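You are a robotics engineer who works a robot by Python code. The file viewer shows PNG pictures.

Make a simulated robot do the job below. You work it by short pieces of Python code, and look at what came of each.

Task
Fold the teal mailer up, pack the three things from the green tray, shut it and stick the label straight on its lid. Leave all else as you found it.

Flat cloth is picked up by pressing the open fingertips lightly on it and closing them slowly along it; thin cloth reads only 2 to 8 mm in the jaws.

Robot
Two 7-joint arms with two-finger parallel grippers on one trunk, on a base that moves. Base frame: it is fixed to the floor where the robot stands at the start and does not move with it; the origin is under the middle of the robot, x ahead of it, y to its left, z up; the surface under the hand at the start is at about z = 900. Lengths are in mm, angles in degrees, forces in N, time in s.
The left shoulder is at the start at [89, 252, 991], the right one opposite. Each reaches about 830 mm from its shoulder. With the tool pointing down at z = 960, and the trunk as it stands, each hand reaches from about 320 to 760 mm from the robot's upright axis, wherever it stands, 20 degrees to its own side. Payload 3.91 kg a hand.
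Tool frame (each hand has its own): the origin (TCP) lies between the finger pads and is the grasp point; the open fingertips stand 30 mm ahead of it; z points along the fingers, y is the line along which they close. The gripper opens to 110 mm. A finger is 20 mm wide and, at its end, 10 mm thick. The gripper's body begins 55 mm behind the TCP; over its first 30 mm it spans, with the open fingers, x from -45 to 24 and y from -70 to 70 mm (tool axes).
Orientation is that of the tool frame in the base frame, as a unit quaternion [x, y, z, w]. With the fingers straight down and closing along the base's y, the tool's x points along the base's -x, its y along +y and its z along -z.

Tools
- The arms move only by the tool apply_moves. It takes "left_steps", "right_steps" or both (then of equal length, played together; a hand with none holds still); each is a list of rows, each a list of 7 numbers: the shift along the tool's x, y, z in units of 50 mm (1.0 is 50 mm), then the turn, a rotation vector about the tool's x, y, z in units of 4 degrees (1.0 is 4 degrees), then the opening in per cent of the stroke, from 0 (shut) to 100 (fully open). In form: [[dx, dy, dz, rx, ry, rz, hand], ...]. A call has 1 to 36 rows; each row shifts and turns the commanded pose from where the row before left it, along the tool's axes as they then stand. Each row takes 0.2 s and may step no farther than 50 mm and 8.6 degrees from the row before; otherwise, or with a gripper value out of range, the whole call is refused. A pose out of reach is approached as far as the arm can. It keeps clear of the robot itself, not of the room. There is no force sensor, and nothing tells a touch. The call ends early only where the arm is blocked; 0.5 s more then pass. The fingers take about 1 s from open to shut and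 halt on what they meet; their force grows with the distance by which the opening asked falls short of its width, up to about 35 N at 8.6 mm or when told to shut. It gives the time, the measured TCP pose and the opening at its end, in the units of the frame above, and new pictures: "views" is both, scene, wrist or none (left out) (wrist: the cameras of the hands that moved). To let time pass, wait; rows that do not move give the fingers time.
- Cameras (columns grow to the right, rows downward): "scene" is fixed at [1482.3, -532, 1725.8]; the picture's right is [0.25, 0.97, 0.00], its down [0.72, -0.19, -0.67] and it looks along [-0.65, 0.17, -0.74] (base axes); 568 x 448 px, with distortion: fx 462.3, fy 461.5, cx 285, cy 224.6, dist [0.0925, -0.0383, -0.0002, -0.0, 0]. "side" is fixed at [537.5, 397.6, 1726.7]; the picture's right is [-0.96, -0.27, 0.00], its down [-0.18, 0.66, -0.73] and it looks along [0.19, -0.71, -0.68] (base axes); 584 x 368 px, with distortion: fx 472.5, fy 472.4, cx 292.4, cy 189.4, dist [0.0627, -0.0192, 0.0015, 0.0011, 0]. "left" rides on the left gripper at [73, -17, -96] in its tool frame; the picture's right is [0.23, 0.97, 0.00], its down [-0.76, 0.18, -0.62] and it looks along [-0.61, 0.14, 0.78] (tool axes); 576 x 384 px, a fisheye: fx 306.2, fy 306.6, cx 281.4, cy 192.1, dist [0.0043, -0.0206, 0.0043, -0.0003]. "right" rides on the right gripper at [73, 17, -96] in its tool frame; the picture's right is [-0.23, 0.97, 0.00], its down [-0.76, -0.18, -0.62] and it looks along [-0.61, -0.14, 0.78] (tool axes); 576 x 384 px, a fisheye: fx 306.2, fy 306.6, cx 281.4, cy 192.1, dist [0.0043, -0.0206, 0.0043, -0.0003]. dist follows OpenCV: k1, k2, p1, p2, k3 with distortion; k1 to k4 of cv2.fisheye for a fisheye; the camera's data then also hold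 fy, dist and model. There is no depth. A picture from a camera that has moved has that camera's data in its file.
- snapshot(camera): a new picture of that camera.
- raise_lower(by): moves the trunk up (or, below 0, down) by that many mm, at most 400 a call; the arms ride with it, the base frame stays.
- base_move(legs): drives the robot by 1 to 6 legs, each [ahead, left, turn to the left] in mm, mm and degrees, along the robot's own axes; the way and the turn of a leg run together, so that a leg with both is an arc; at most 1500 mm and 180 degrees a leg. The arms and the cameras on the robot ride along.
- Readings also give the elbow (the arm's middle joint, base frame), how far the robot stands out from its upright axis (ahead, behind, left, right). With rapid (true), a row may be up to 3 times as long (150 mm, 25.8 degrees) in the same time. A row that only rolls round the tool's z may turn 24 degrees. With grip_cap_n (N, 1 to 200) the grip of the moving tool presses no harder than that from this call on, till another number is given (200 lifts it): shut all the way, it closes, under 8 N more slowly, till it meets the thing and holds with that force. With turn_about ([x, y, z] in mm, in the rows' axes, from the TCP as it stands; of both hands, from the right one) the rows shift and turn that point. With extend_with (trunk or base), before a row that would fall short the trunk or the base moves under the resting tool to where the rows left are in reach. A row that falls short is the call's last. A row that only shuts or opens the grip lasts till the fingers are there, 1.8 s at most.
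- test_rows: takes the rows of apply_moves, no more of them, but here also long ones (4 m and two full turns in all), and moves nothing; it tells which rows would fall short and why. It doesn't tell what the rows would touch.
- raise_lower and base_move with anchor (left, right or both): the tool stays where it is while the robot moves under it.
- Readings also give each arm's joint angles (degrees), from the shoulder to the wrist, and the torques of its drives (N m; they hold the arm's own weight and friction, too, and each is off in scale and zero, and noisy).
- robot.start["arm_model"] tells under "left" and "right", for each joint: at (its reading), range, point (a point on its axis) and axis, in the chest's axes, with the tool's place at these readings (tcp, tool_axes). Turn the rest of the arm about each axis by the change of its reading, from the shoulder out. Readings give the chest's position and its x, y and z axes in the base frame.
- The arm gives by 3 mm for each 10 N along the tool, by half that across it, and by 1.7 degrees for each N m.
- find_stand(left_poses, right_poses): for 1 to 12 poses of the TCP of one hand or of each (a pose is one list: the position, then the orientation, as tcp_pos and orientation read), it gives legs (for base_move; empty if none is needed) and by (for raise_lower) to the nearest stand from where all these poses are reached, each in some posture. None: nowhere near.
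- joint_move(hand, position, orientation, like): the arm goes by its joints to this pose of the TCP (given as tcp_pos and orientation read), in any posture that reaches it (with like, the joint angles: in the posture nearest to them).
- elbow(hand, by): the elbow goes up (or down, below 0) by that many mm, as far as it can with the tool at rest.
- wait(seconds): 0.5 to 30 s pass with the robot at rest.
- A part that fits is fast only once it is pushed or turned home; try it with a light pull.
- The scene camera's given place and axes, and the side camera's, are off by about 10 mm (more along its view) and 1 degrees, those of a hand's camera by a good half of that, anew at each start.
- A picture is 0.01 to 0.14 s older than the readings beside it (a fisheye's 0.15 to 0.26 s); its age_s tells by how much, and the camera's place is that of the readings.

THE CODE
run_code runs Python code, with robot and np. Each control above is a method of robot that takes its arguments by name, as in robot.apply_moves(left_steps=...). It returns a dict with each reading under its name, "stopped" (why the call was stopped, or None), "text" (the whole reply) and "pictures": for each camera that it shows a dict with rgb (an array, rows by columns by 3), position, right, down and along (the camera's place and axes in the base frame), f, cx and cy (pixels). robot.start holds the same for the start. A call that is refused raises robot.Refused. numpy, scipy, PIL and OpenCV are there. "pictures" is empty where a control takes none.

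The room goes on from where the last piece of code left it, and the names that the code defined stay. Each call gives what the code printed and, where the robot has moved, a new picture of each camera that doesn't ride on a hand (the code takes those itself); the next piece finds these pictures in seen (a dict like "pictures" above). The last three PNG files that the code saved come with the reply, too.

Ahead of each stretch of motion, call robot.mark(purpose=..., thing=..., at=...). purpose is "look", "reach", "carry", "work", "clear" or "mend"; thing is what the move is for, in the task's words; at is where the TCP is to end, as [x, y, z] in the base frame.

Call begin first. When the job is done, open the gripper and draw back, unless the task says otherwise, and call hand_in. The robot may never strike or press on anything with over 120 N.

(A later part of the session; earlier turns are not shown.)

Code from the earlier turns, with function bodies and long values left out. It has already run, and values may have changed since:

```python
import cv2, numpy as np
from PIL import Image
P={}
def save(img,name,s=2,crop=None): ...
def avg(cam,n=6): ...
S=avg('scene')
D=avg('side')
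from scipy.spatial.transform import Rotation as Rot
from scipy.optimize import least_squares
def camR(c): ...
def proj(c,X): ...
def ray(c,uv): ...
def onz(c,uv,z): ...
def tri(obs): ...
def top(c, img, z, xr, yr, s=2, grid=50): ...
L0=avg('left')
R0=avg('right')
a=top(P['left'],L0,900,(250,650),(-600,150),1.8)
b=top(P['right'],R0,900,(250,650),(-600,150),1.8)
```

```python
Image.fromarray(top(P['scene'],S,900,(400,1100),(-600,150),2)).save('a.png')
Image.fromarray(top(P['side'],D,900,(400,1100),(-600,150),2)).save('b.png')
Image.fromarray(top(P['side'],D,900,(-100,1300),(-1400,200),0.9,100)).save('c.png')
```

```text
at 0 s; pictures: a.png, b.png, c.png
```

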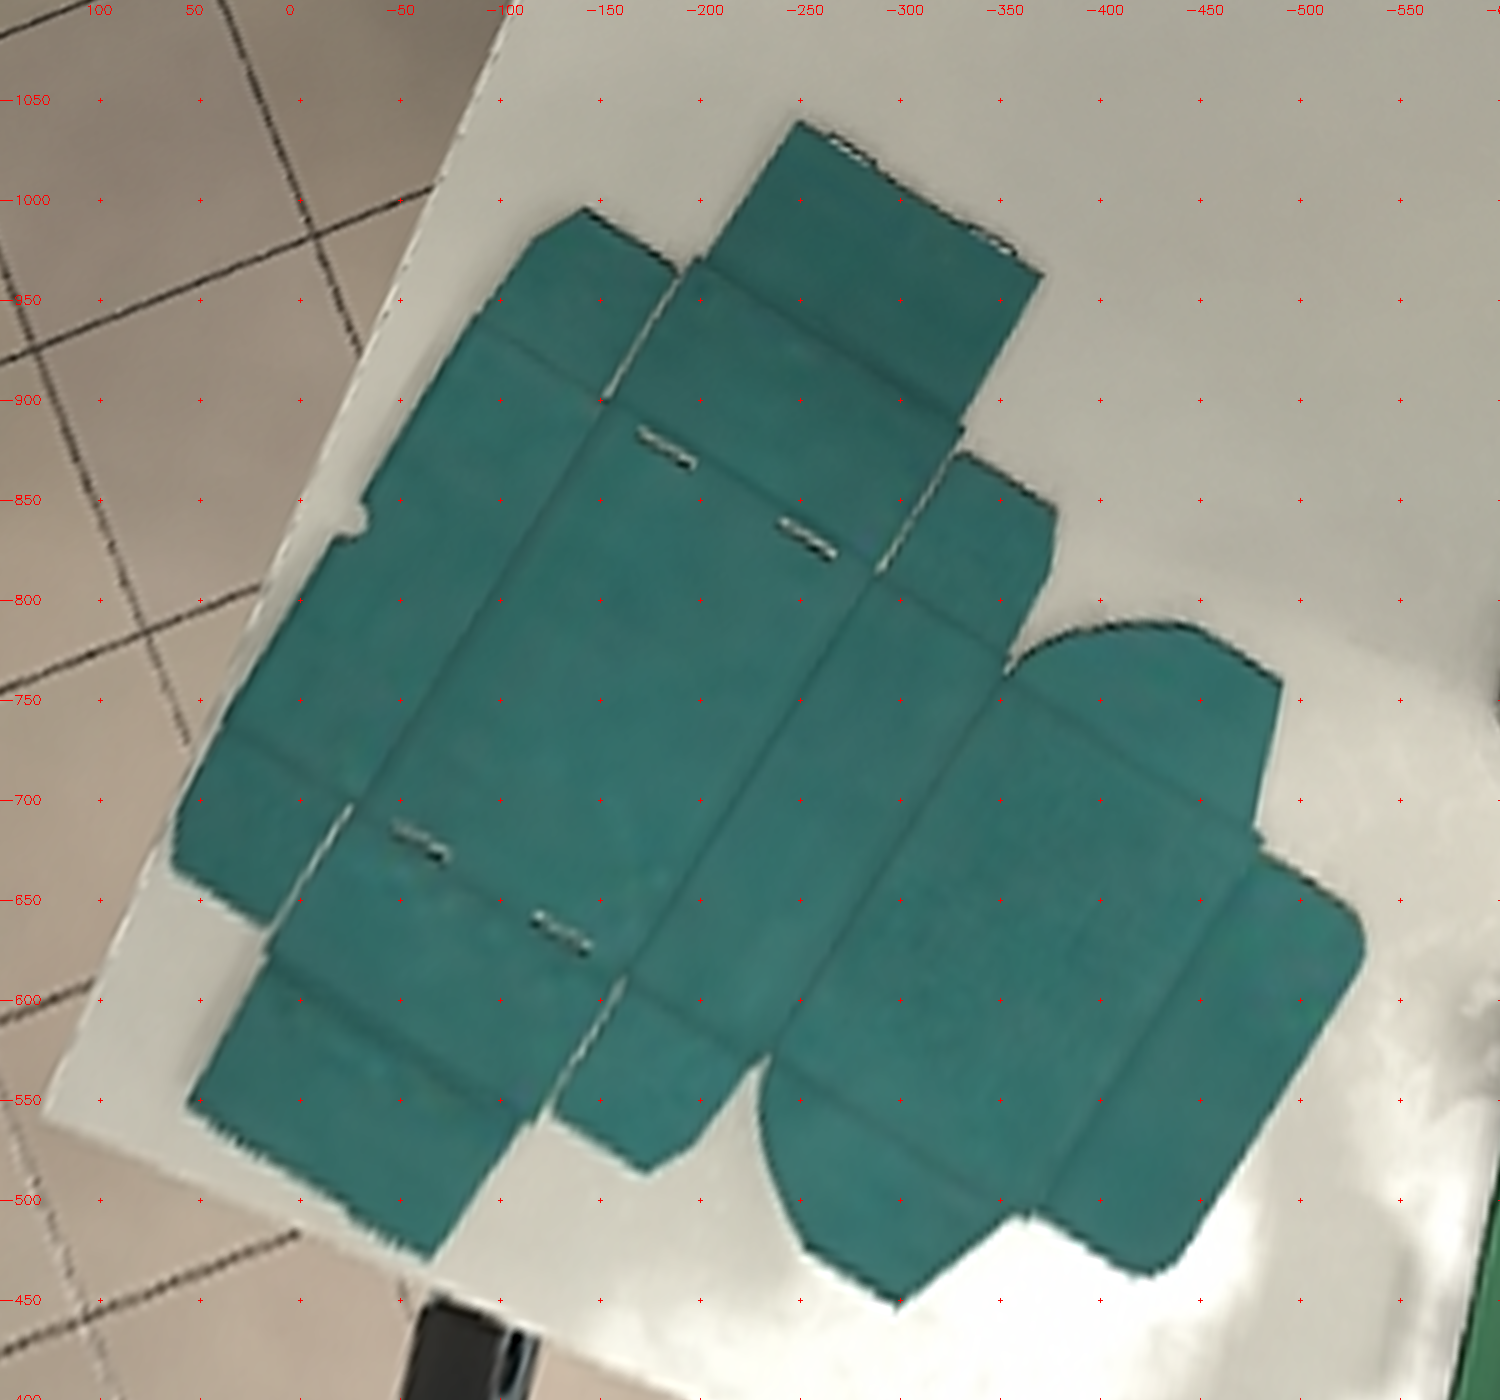

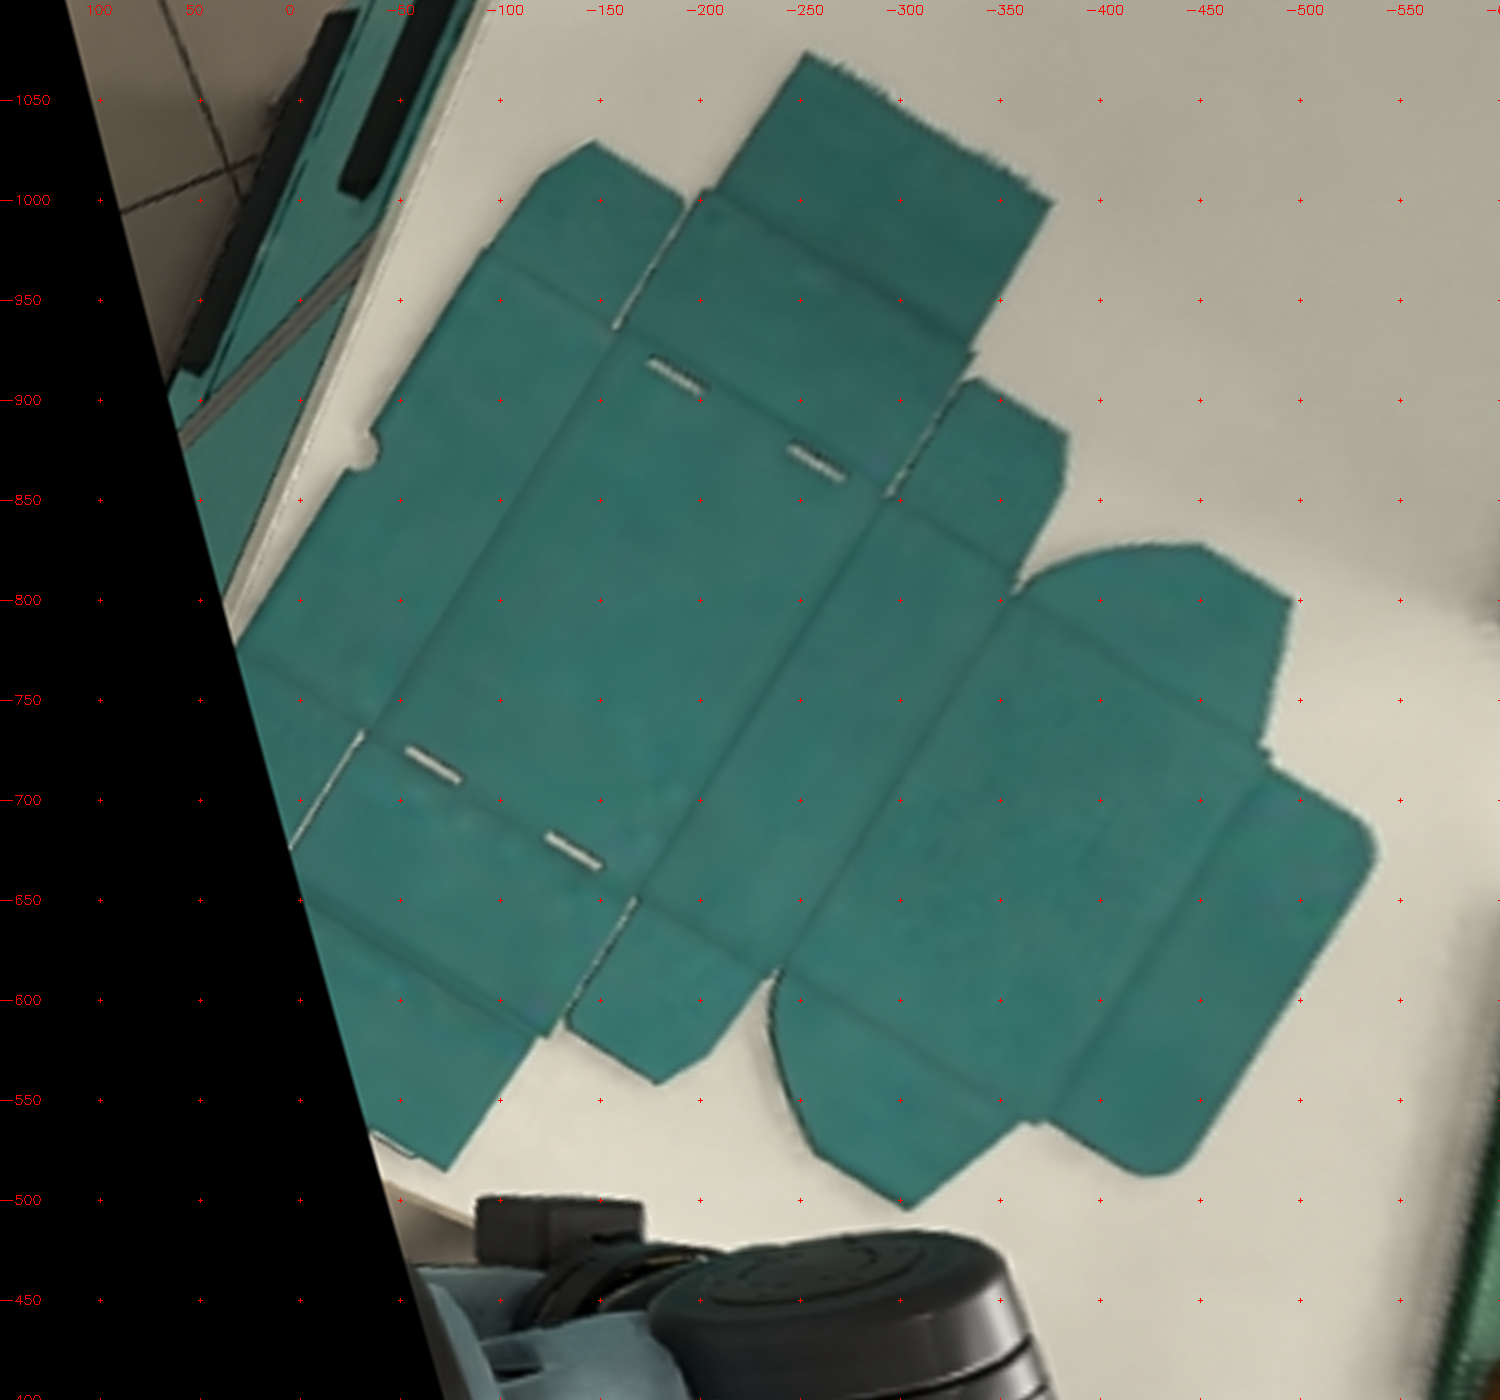

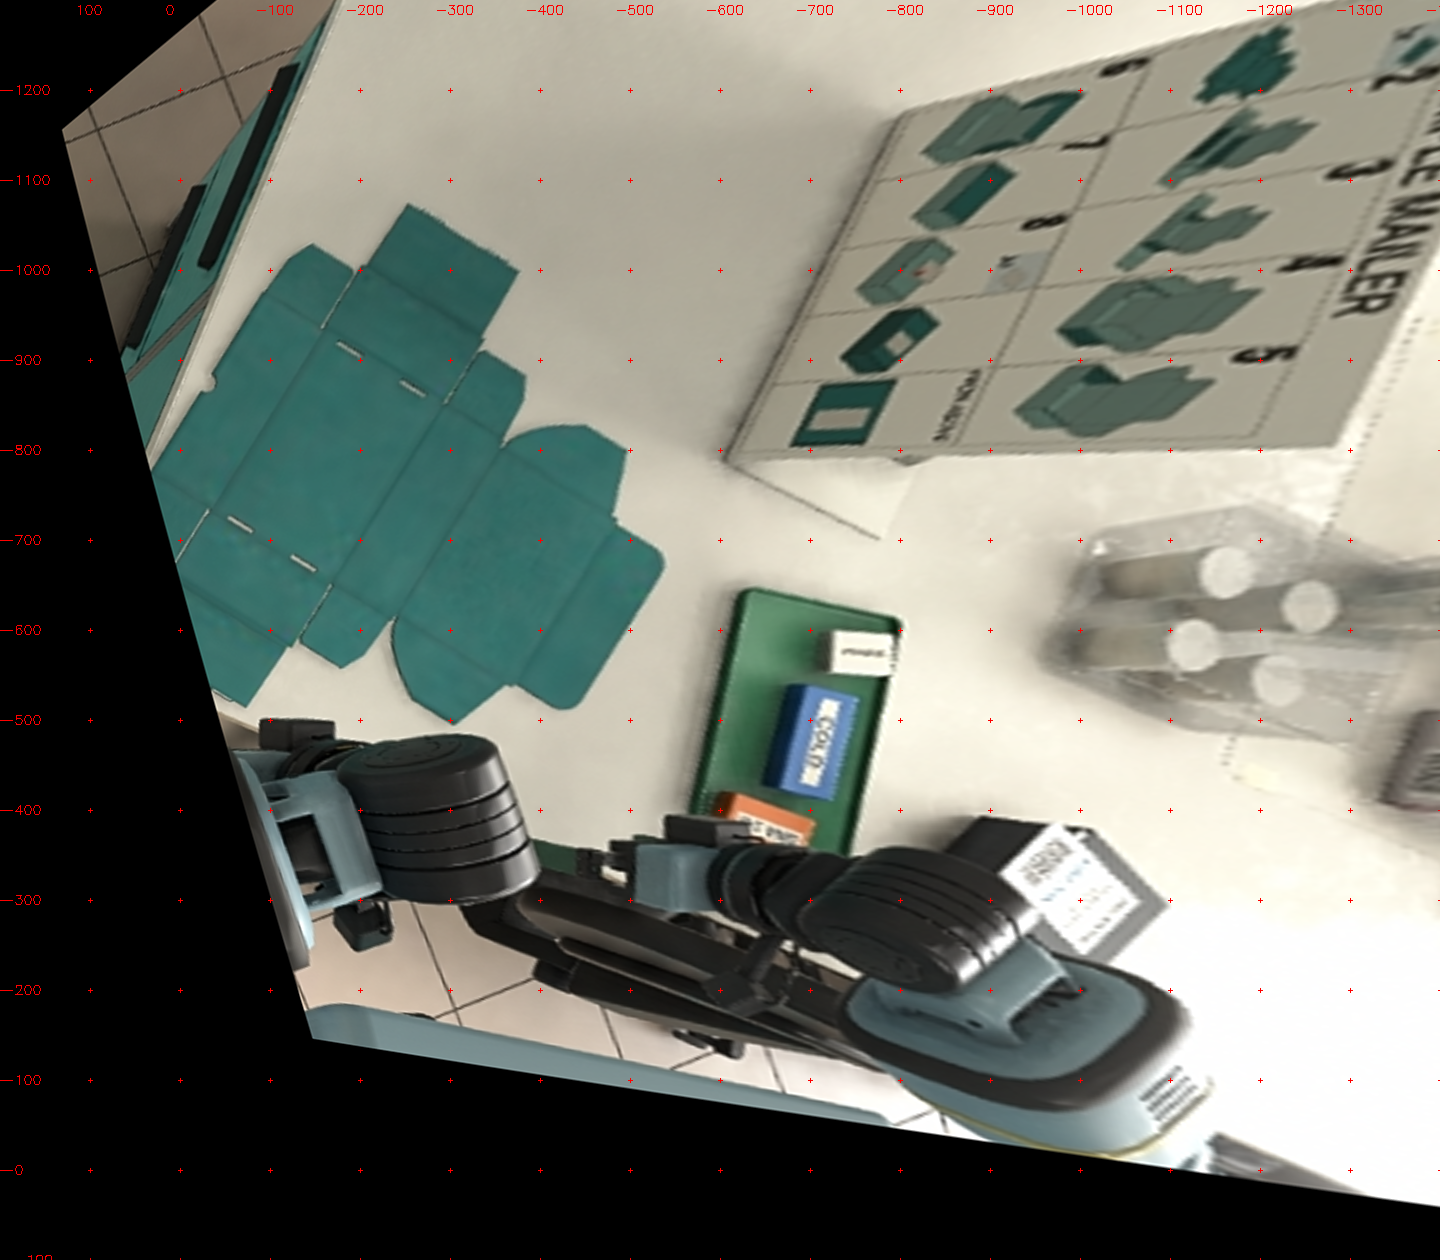

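```python
def zoom(img,crop,s,step=10,name=None,pts=None):
    x0,y0,x1,y1=crop
    o=cv2.resize(np.ascontiguousarray(img[y0:y1,x0:x1]),None,fx=s,fy=s,interpolation=cv2.INTER_CUBIC)
    if step:
        for x in range((x0//step+1)*step,x1,step):
            q=int((x-x0+0.5)*s); cv2.line(o,(q,0),(q,8),(255,0,0),1); cv2.putText(o,str(x),(q-12,20),0,0.4,(255,0,0),1)
        for y in range((y0//step+1)*step,y1,step):
            q=int((y-y0+0.5)*s); cv2.line(o,(0,q),(8,q),(255,0,0),1); cv2.putText(o,str(y),(10,q+4),0,0.4,(255,0,0),1)
    if pts is not None:
        for p in pts: cv2.drawMarker(o,(int((p[0]-x0+.5)*s),int((p[1]-y0+.5)*s)),(255,0,255),cv2.MARKER_CROSS,9,1)
    if name: Image.fromarray(o).save(name)
    return o
zoom(S,(200,0,460,120),6,name='a.png')
zoom(L0,(0,30,320,260),4.5,name='b.png')
zoom(S,(180,120,450,330),5.5,name='c.png');
```

```text
at 0 s; pictures: a.png, b.png, c.png
```

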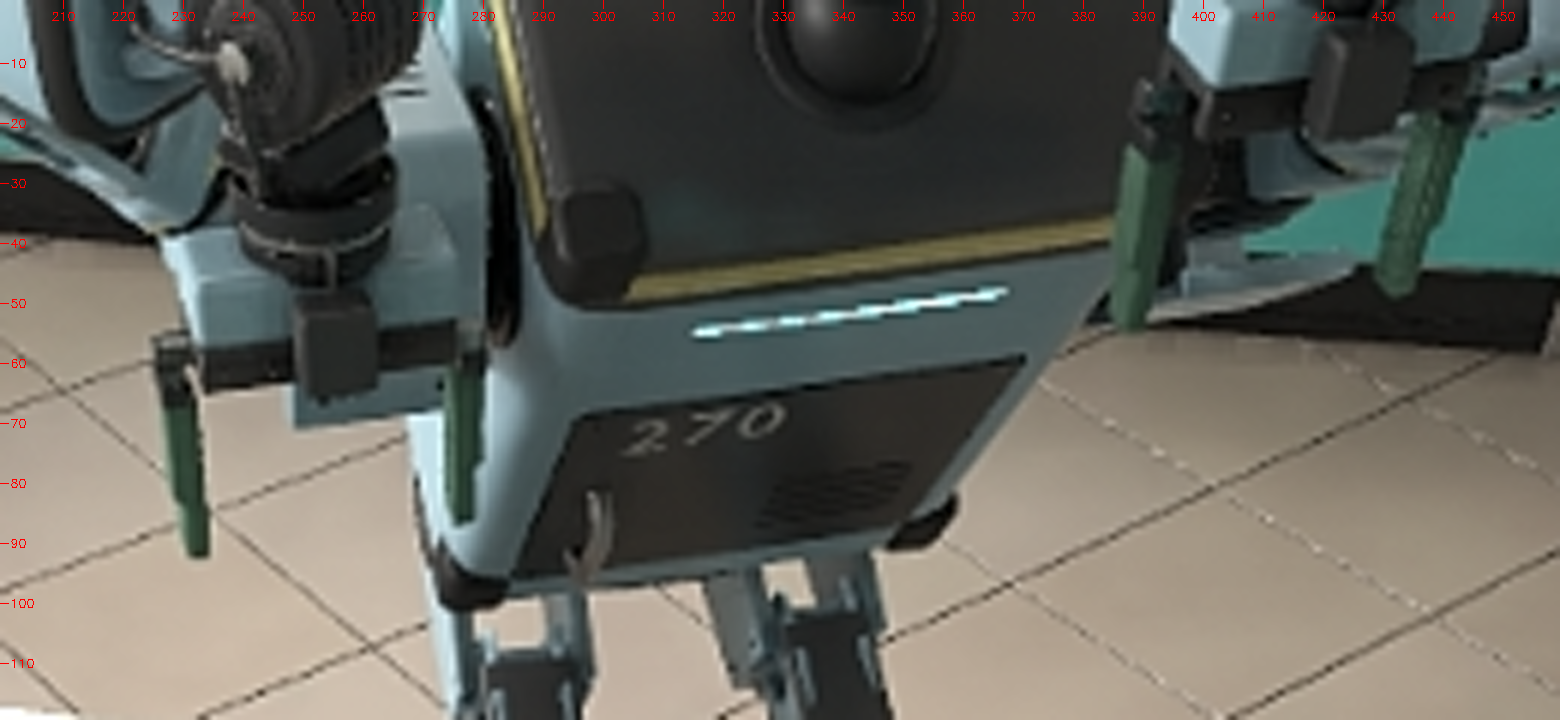

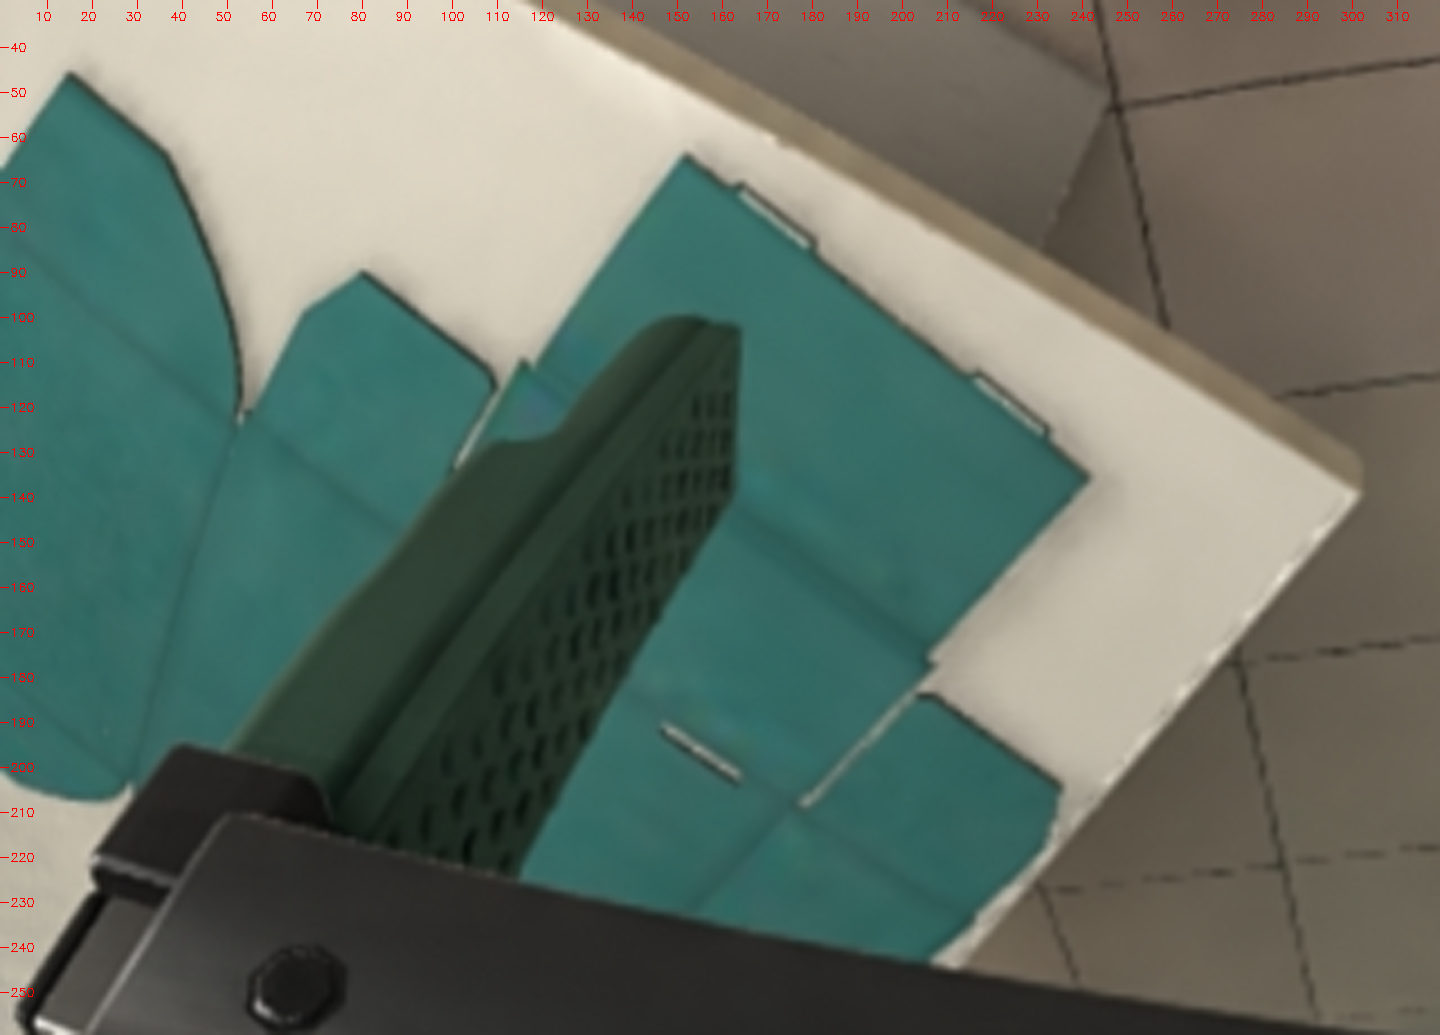

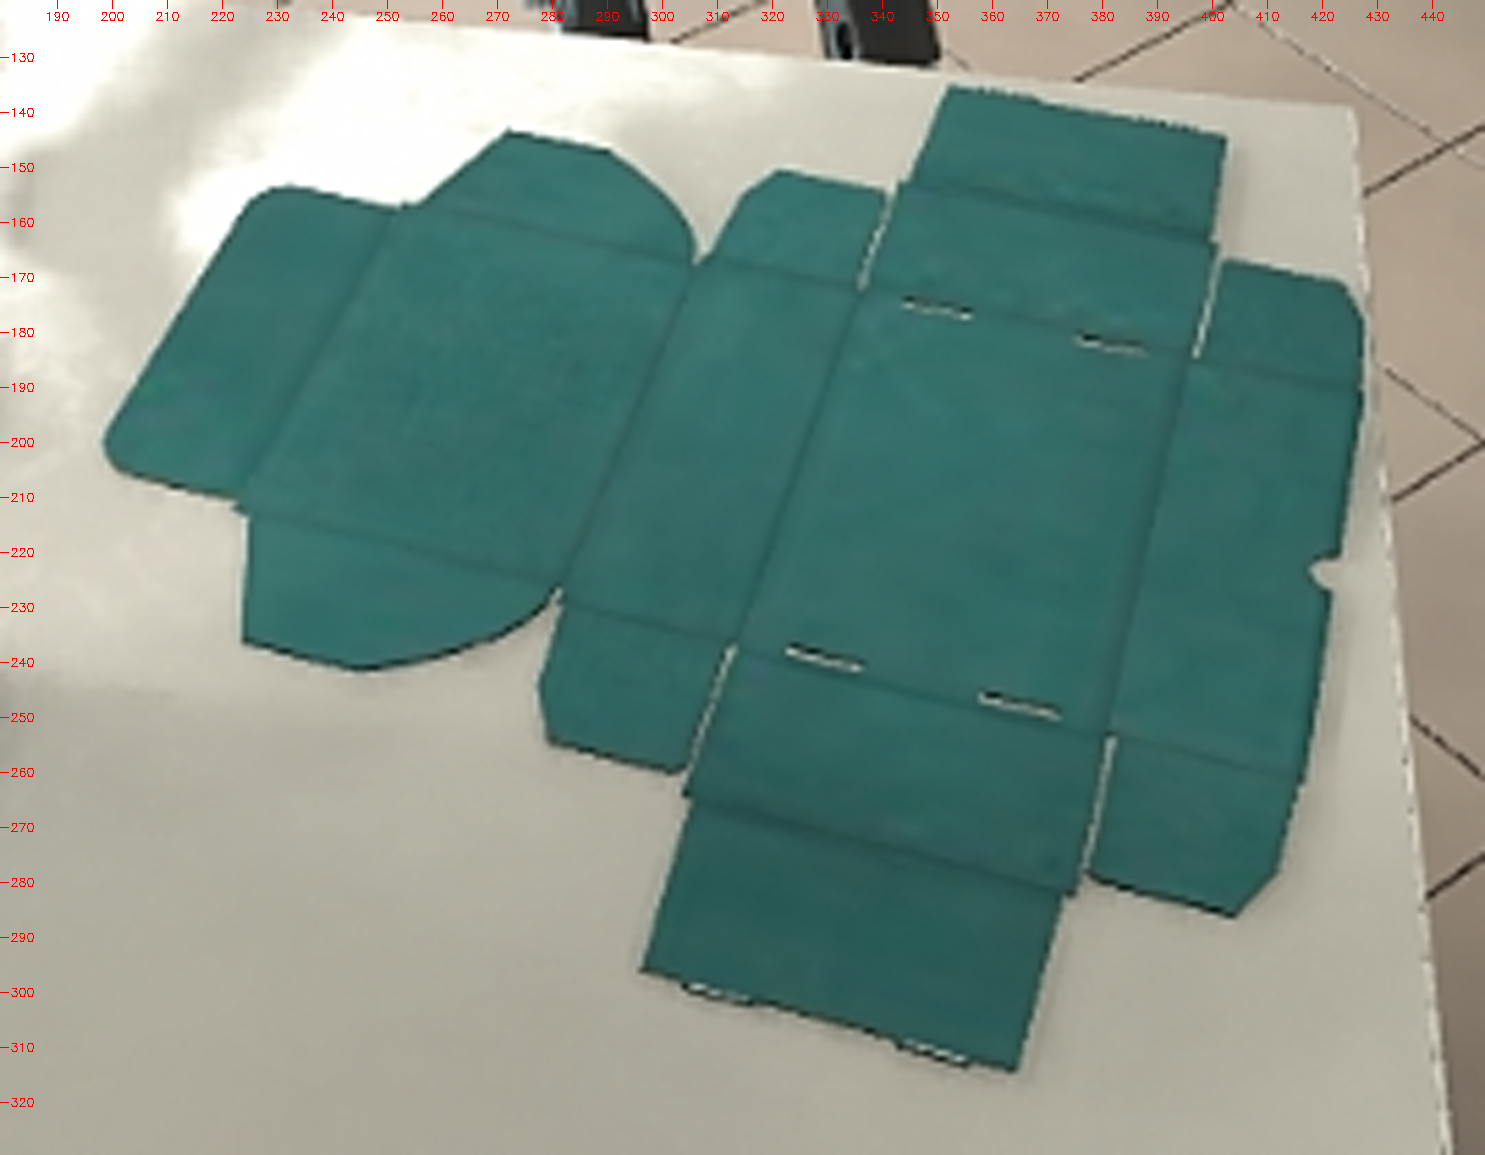

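```python
def t2px(cam,col,row,xr1,yr1,s): return proj(P[cam],[[xr1-row/s,yr1-col/s,900]])[0]
sc=lambda c,r:t2px('scene',c,r,1100,150,2); sd=lambda c,r:t2px('side',c,r,1100,150,2)
lf=lambda c,r:t2px('left',c,r,650,150,1.8); rt=lambda c,r:t2px('right',c,r-720,650,150,1.8)
zl=lambda c,r:np.array([c/4.5-.5,30+r/4.5-.5])
O={
'fiL':dict(scene=sc(798,121),side=sd(806,51)),
'fiR':dict(scene=sc(1044,274),side=sd(1055,202)),
'ffe':dict(scene=sc(585,207),side=sd(594,141)),
'fbe':dict(scene=sc(1058,510),side=sd(1069,434)),
'fdust':dict(scene=sc(1283,681),side=sd(1294,598)),
's_fl':dict(scene=sc(667,447),side=sd(676,374)),
's_fr':dict(scene=sc(807,538),side=sd(817,462)),
's_nl':dict(scene=sc(421,841),side=sd(433,764),left=zl(702,752)),
's_nr':dict(scene=sc(561,932),side=sd(574,850)),
'nbe':dict(scene=sc(647,1175),side=sd(657,1084),left=zl(363,273)),
'ndust':dict(scene=sc(897,1308),side=sd(907,1211),left=zl(70,75),right=rt(817,992)),
'niR':dict(scene=sc(430,1262),side=sd(445,1171),left=zl(686,156),right=rt(399,958)),
'niL':dict(scene=sc(186,1104),left=zl(1090,479),right=rt(173,817)),
'tc':dict(scene=sc(41,1116),left=zl(1361,493)),
'nfe':dict(scene=sc(171,864),left=zl(1062,787)),
'nlid':dict(scene=sc(768,1054),side=sd(778,968),left=zl(241,424),right=rt(691,771)),
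'nlid2':dict(scene=sc(1033,1214),side=sd(1044,1120),right=rt(943,906)),
'flid2':dict(scene=sc(1259,849),side=sd(1268,763)),
'notch':dict(scene=sc(362,500),side=sd(371,430)),
'notch2':dict(scene=sc(334,540),side=sd(346,471)),
'c_nl':dict(scene=sc(351,804),side=sd(363,733),left=zl(801,806)),
'c_nr':dict(scene=sc(625,977),side=sd(636,898)),
'c_fl':dict(scene=sc(606,400),side=sd(615,330)),
'c_fr':dict(scene=sc(878,573),side=sd(887,498)),
'sp_fl':dict(scene=sc(694,257),side=sd(703,189)),
'sp_fr':dict(scene=sc(965,428),side=sd(978,352)),
'sp_nr':dict(scene=sc(534,1126),side=sd(549,1038),left=zl(523,359)),
}
flat=['s_fl','s_fr','s_nl','s_nr','c_nl','c_nr','c_fl','c_fr']
zs=lambda c,r:np.array([200+c/6-.5,r/6-.5])
known=[('scene',[388.8+5,-321.4-59,1010.9],zs(198,556)),('scene',[388.8+5,-321.4+59,1010.9],zs(462,522)),
       ('scene',[472.8+5,70.6-59,1109.2],zs(1131,328)),('scene',[472.8+5,70.6+59,1109.2],zs(1399,295))]
def adj(c,p):
    o=dict(c); M=camR(c); 
    M2=Rot.from_rotvec(np.radians(p[3:6])).as_matrix()@M
    o['position']=c['position']+p[:3]@M; o['right'],o['down'],o['along']=M2; return o
cams=['scene','side','left','right']; names=list(O)
X0=np.array([tri([(P[c],uv) for c,uv in O[n].items()])[0] for n in names])
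def res(v):
    C={c:adj(P[c],v[6*i:6*i+6]) for i,c in enumerate(cams)}; zt=v[24]; X=v[25:].reshape(-1,3); r=[]
    for i,c in enumerate(cams):
        k=1 if i<2 else .5
        r+=list(v[6*i:6*i+3]/np.array([7,7,14])/k)+list(v[6*i+3:6*i+6]/(0.8*k))
    r.append((zt-900)/5)
    for j,n in enumerate(names):
        for c,uv in O[n].items(): r+=list((proj(C[c],X[j])[0]-uv)/.5)
        if n in flat: r.append((X[j,2]-zt-2)/.5)
        if n=='tc': r.append((X[j,2]-zt)/.5)
    for c,Xk,uv in known: r+=list((proj(C[c],Xk)[0]-uv)/1.0)
    return np.array(r)
sol=least_squares(res,np.r_[np.zeros(24),900,X0.ravel()]); v=sol.x
print(np.round(v[:24].reshape(4,6),2),v[24],sol.cost)
for n,x in zip(names,v[25:].reshape(-1,3)): print(n,np.round(x,1))
CAL={c:v[6*i:6*i+6].copy() for i,c in enumerate(cams)}
```

```text
[[ 3.2   5.25  7.95  0.87 -0.36  0.46]
 [-1.45  1.51 12.63  0.22 -0.26  0.34]
 [-0.4   3.84  1.56  0.14 -0.16 -0.18]
 [ 2.64 -3.66  3.6  -0.21 -0.13  0.05]] 898.6419680877208 18.565753708753263
fiL [1061.2 -246.7  900.7]
fiR [ 987.6 -368.3  901.2]
ffe [1018.1 -142.7  900.3]
fbe [ 874.  -375.8  901.6]
fdust [ 793.5 -485.8  902.5]
s_fl [ 903.3 -183.9  900.7]
s_fr [ 860.  -253.1  900.7]
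s_nl [712.4 -66.  900.7]
s_nr [ 670.  -134.9  900.7]
nbe [ 555.  -177.   901.1]
ndust [ 492.9 -300.2  901. ]
niR [511.9 -72.9 900. ]
niL [586.2  47.5 901.3]
tc [575.4 121.7 898.5]
nfe [699.8  55.9 900.2]
nlid [ 611.2 -233.4  901.9]
nlid2 [ 537.8 -367.3  902.2]
flid2 [ 712.8 -474.3  902.1]
notch [876.3 -34.4 900.5]
notch2 [856.4 -21.6 900.8]
c_nl [728.4 -31.1 900.6]
c_nr [ 646.9 -165.7  900.6]
c_fl [ 925.2 -153.8  900.6]
c_fr [ 842.8 -287.8  900.7]
sp_fl [ 994.4 -196.4  900.4]
sp_fr [ 913.8 -330.3  902.3]
sp_nr [ 577.2 -122.3  900.9]
at 0 s; pictures: none, as the robot has not moved
```

```python
CS=adj(P['scene'],CAL['scene']); CD=adj(P['side'],CAL['side'])
def plane(c,img,o,eu,ev,ur,vr,s=2,grid=20,lab=2):
    # picture: right=+u, up=+v
    us=np.arange(ur[0],ur[1],1/s); vs=np.arange(vr[1],vr[0],-1/s); U,V=np.meshgrid(us,vs)
    X=np.array(o,float)+U.ravel()[:,None]*np.array(eu,float)+V.ravel()[:,None]*np.array(ev,float)
    uv=proj(c,X).astype(np.float32)
    o_=cv2.remap(img,uv[:,0].reshape(U.shape),uv[:,1].reshape(U.shape),cv2.INTER_CUBIC)
    if grid:
        gu=range(int(np.ceil(ur[0]/grid))*grid,int(ur[1]),grid); gv=range(int(np.ceil(vr[0]/grid))*grid,int(vr[1]),grid)
        for a in gu:
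            q=int((a-ur[0])*s)
            if (a//grid)%lab==0: cv2.putText(o_,str(a),(q-12,12),0,0.4,(255,0,0),1)
            for b in gv: cv2.circle(o_,(q,int((vr[1]-b)*s)),1,(255,0,0) if (a and b) else (255,255,0),-1)
        for b in gv:
            if (b//grid)%lab==0: cv2.putText(o_,str(b),(2,int((vr[1]-b)*s)+4),0,0.4,(255,0,0),1)
    return o_
a0=np.radians(-31.9); eu=np.array([np.cos(a0),np.sin(a0),0]); ev=np.array([-np.sin(a0),np.cos(a0),0]); o0=np.array([785.8,-159.6,900.7])
Image.fromarray(plane(CS,S,o0,eu,ev,(-320,320),(-420,200),2.3)).save('a.png')
Image.fromarray(plane(CD,D,o0,eu,ev,(-320,320),(-420,200),2.3)).save('b.png')
for n,x in zip(names,v[25:].reshape(-1,3)): print(n,np.round([(x-o0)@eu,(x-o0)@ev],1))
```

```text
fiL [279.9  71.6]
fiR [281.6 -70.6]
ffe [188.4 137.1]
fbe [ 189.2 -136.9]
fdust [ 178.9 -272.9]
s_fl [112.6  41.5]
s_fr [112.4 -40.1]
s_nl [-111.8   40.7]
s_nr [-111.4  -40.2]
nbe [-186.8 -136.8]
ndust [-174.4 -274.1]
niR [-278.3  -71.1]
niL [-278.9   70.3]
tc [-327.3  127.6]
nfe [-186.9  137.5]
nlid [-109.2 -154.9]
nlid2 [-100.8 -307.4]
flid2 [ 104.3 -305.8]
notch [ 10.6 154.1]
notch2 [-13.  154.5]
c_nl [-116.7   78.7]
c_nr [-114.7  -78.6]
c_fl [115.3  78.6]
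c_fr [116.1 -78.7]
sp_fl [196.6  79. ]
sp_fr [198.9 -77.3]
sp_nr [-196.8  -78.6]
at 0 s; pictures: a.png, b.png
```

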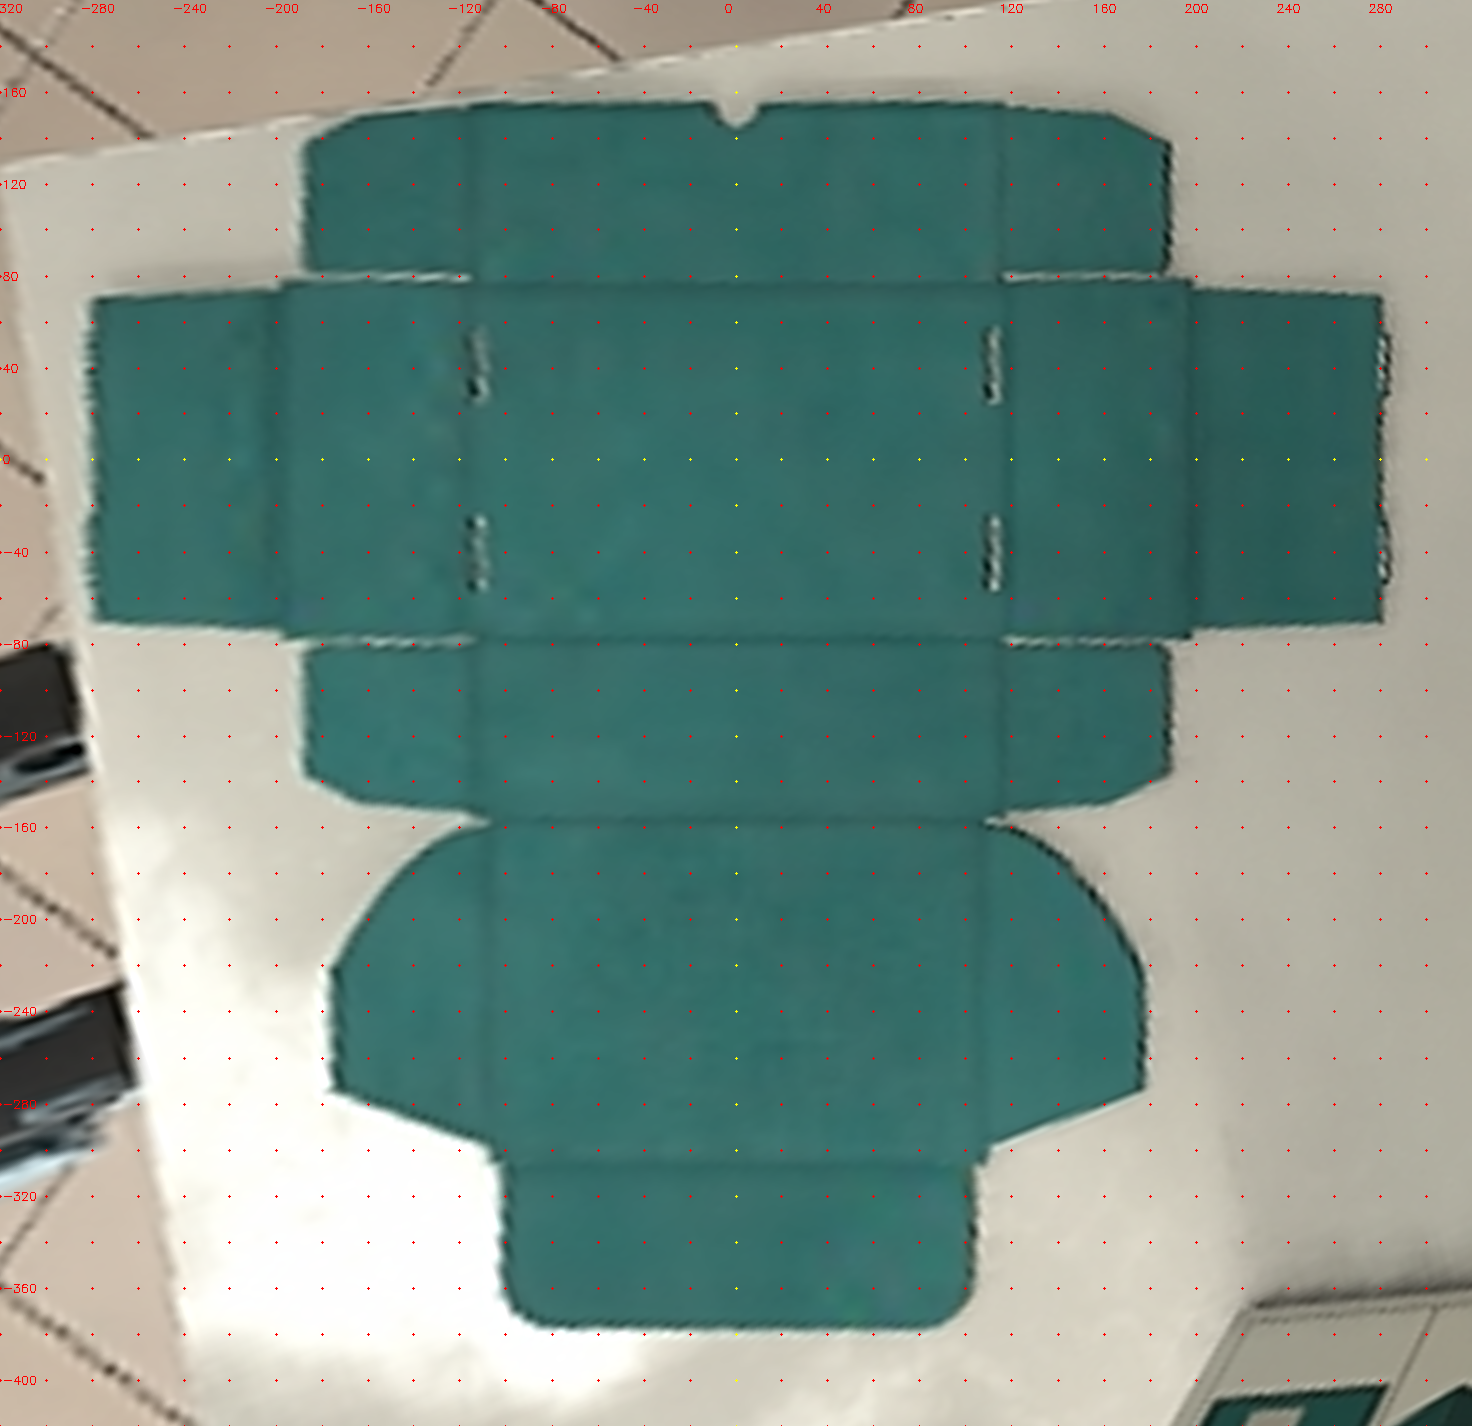

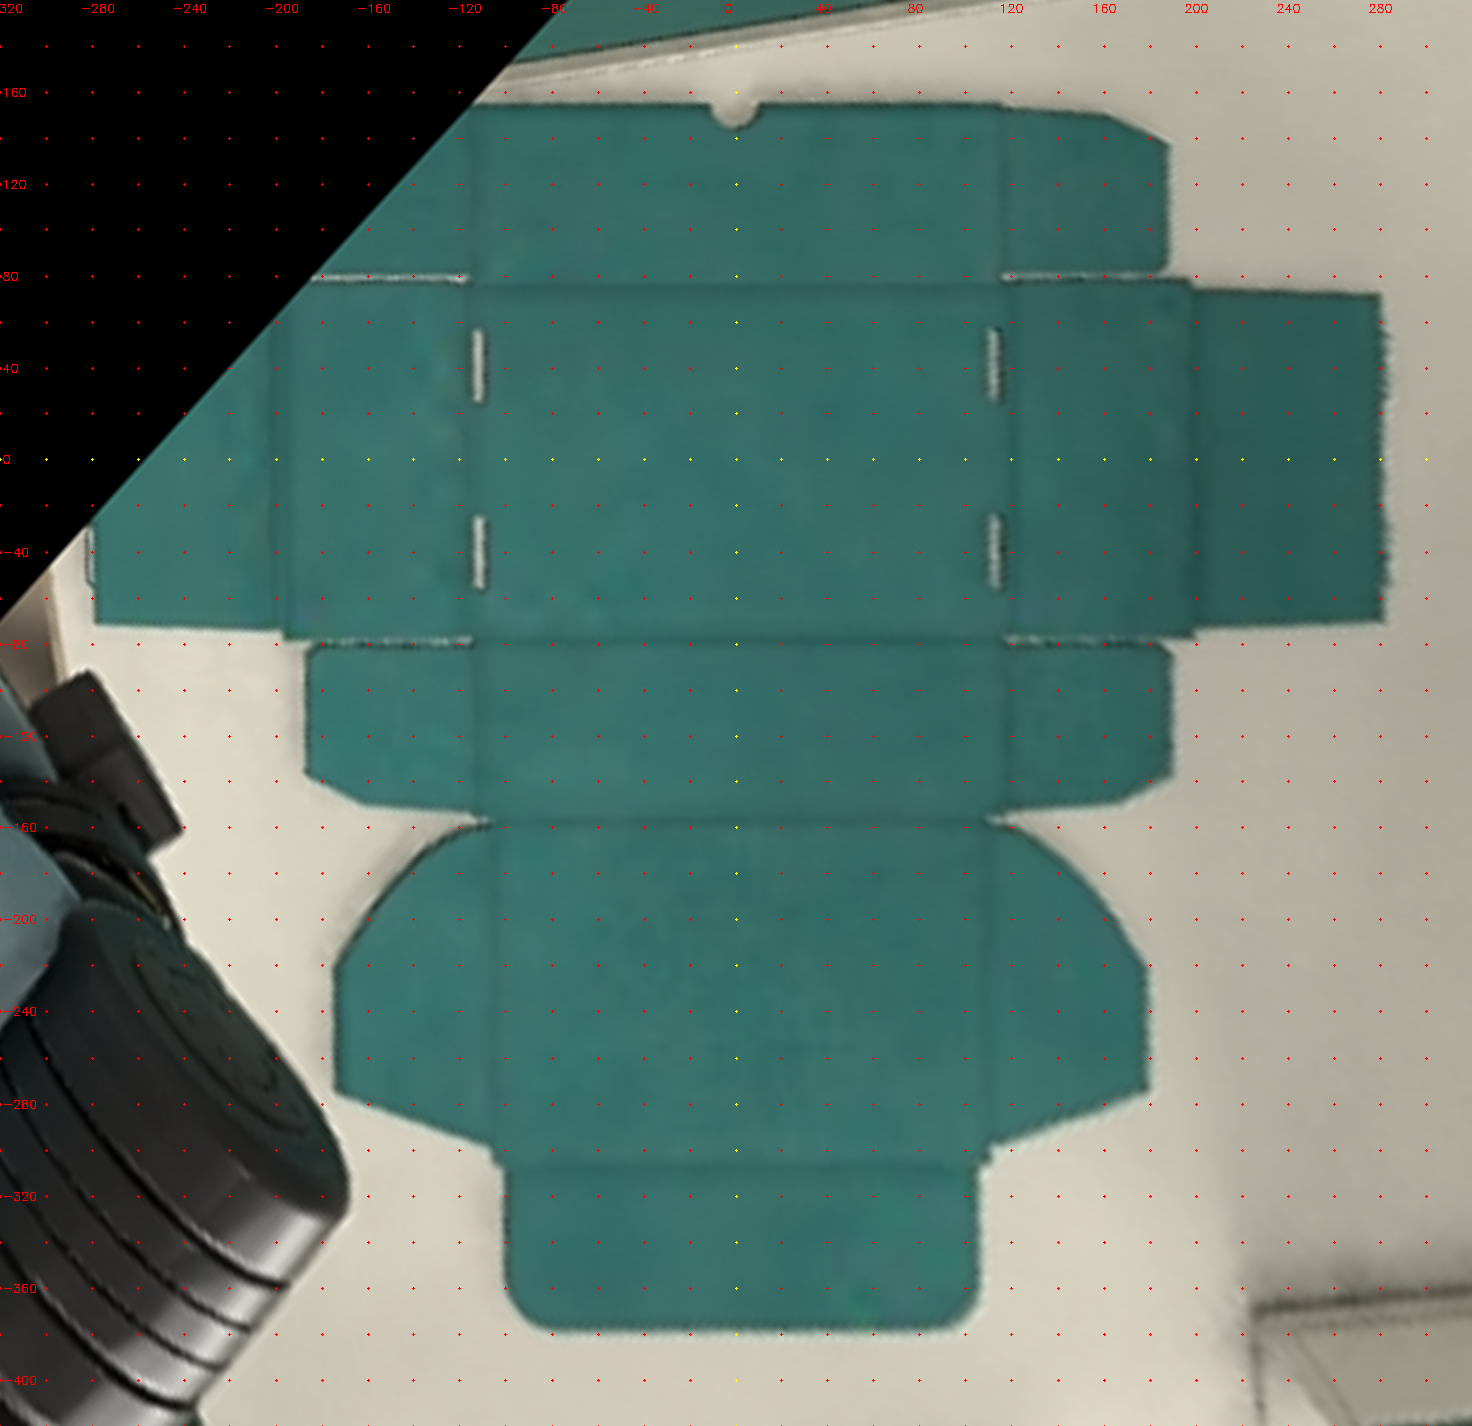

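```python
CL=adj(P['left'],CAL['left']); CR=adj(P['right'],CAL['right'])
print('cab corner floor',onz(CL,[[246,53]],0), onz(CR,[[264,51],[378,73]],0))
print('other table',onz(CL,[[557,107],[479,189]],900))
print('table edge near',onz(CS,[[425.5,139],[200,118.5],[0,97]],898.6)); print('left',onz(CS,[[443,328],[455,447]],898.6))
print('chair top',onz(CS,[[105,52],[62,85],[186,115]],900), onz(CS,[[105,52],[62,85],[186,115]],800))
print('chair base',onz(CR,[[203,50],[235,0]],100))
def B2W(u,v,z=0): return o0+u*eu+v*ev+np.array([0,0,z])
def qdown(yaw): return (Rot.from_euler('z',yaw,degrees=True)*Rot.from_quat([0,1,0,0])).as_quat()
lp=[list(B2W(-20,215,30))+list(qdown(-32)),list(B2W(0,0,30))+list(qdown(-32))]
rp=[list(B2W(0,-385,30))+list(qdown(-32)),list(B2W(0,0,30))+list(qdown(-32)),list(B2W(0,-30,270))+list(qdown(-32))]
r=robot.find_stand(left_poses=lp,right_poses=rp); print(r['text'])
Image.fromarray(top(CS,S,900,(100,800),(-1150,-450),2)).save('a.png')
```

```text
cab corner floor [[700.11101031 -16.49839614   0.        ]] [[ 535.19306263 -415.67782938    0.        ]
 [ 702.19555061   -6.93552669    0.        ]]
other table [[397.99807723 501.41004897 900.        ]
 [584.37504504 428.84384458 900.        ]]
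table edge near [[  577.28036031   120.5957352    898.6       ]
 [  330.8674414   -475.67269667   898.6       ]
 [   99.71793378 -1027.91182943   898.6       ]]
left [[1124.87730161 -108.35526943  898.6       ]
 [1323.98811812 -192.86105036  898.6       ]]
chair top [[-103.535099   -731.01489826  900.        ]
 [  71.92349208 -859.22357723  900.        ]
 [ 306.84074536 -512.86448917  900.        ]] [[-297.71550659 -755.81672571  800.        ]
 [-100.76465938 -899.72992931  800.        ]
 [ 162.92805451 -510.9446586   800.        ]]
chair base [[ 455.71394798 -604.02036106  100.        ]
 [ 320.41013138 -452.33976521  100.        ]]
legs: [[300.0, -75.0, 0.0]]
by: 100.0
at 0 s; pictures: scene, side, a.png
```

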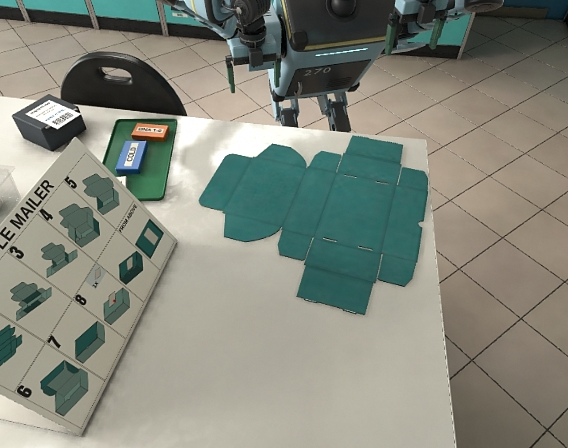

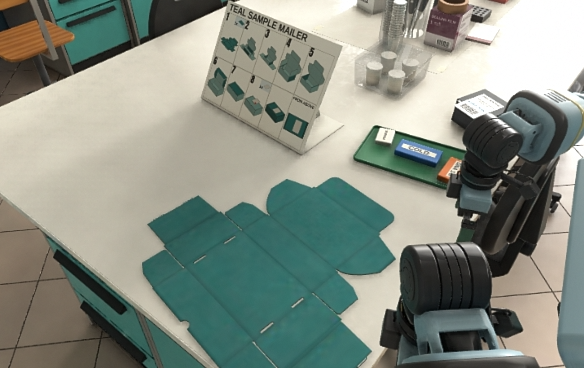

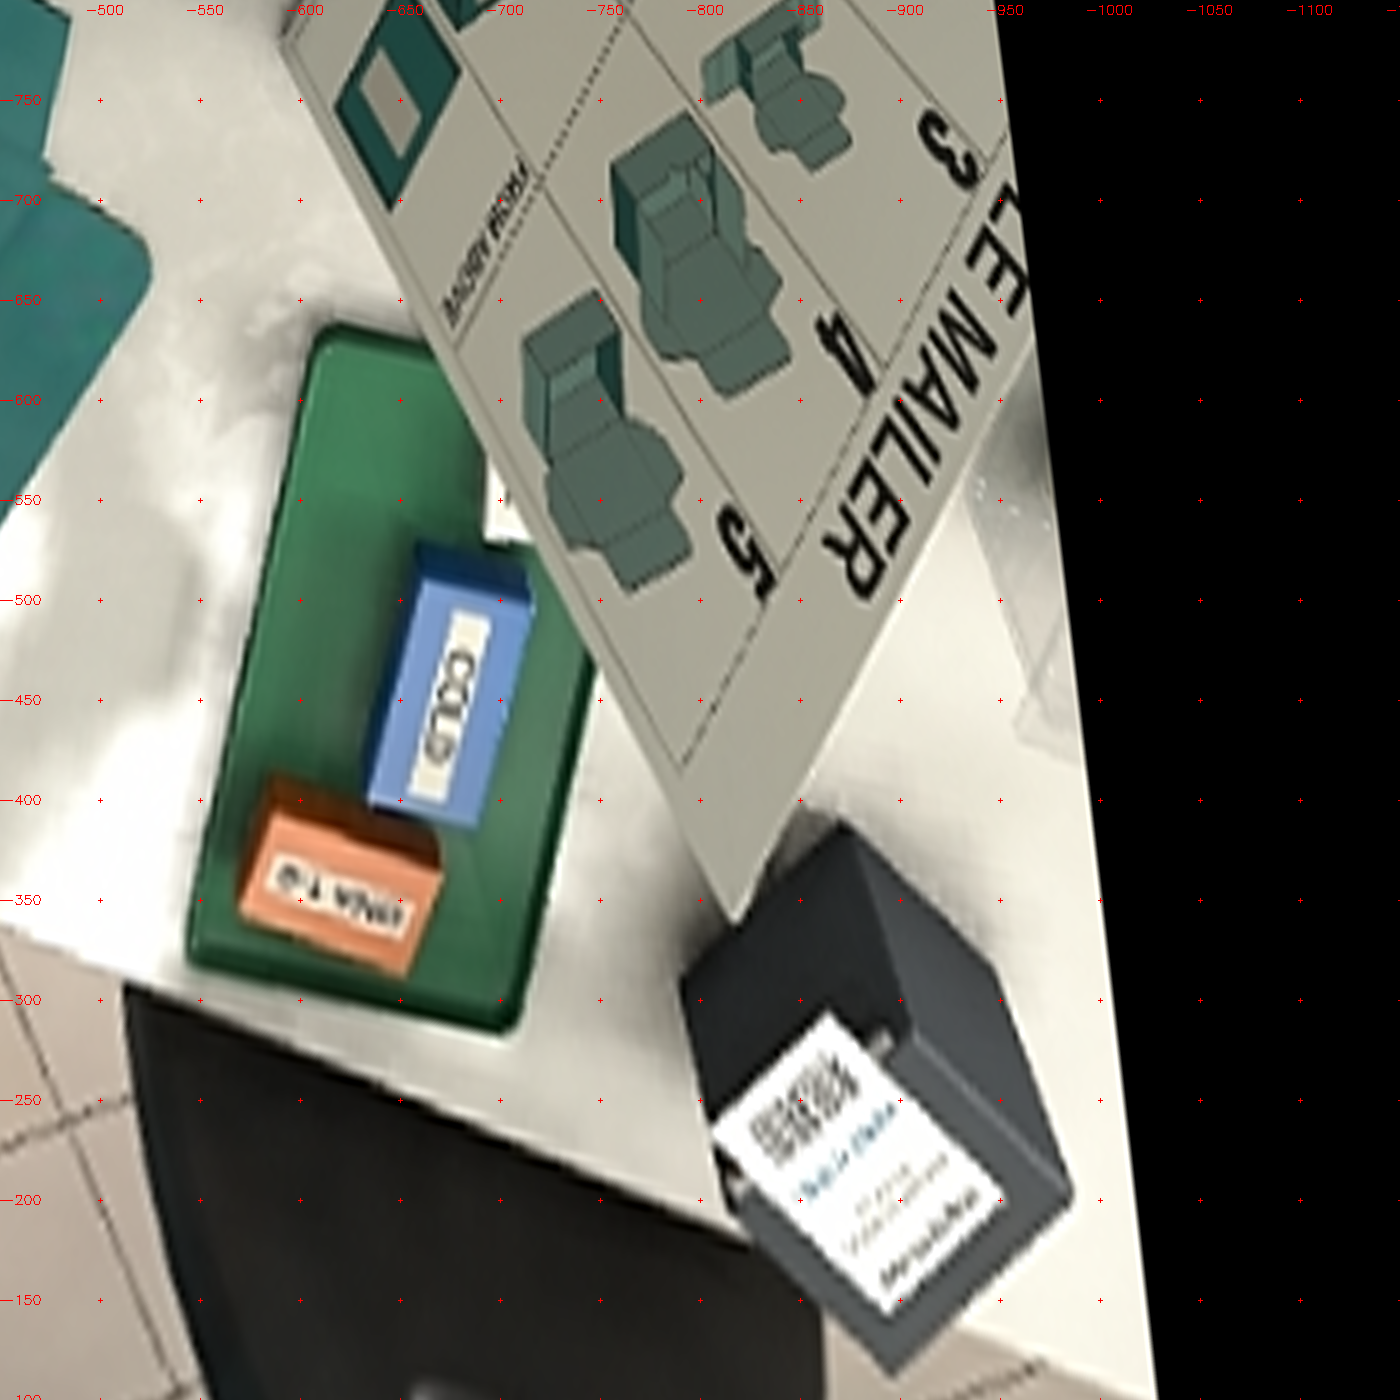

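```python
aT=np.radians(-22.5); tx=np.array([np.cos(aT),np.sin(aT),0]); ty=np.array([-np.sin(aT),np.cos(aT),0]); oT=np.array([576.,121,0])
a=plane(CR,R0,oT+[0,0,60],-ty,tx,(-200,1400),(-800,400),0.45,100,2)
b=plane(CD,D,oT+[0,0,60],-ty,tx,(-200,2000),(-800,400),0.45,100,2)
Image.fromarray(np.hstack([a,b])).save('a.png')
zoom(D,(430,80,584,300),5,name='b.png'); zoom(R0,(0,0,300,110),5,name='c.png');
```

```text
at 0 s; pictures: a.png, b.png, c.png
```

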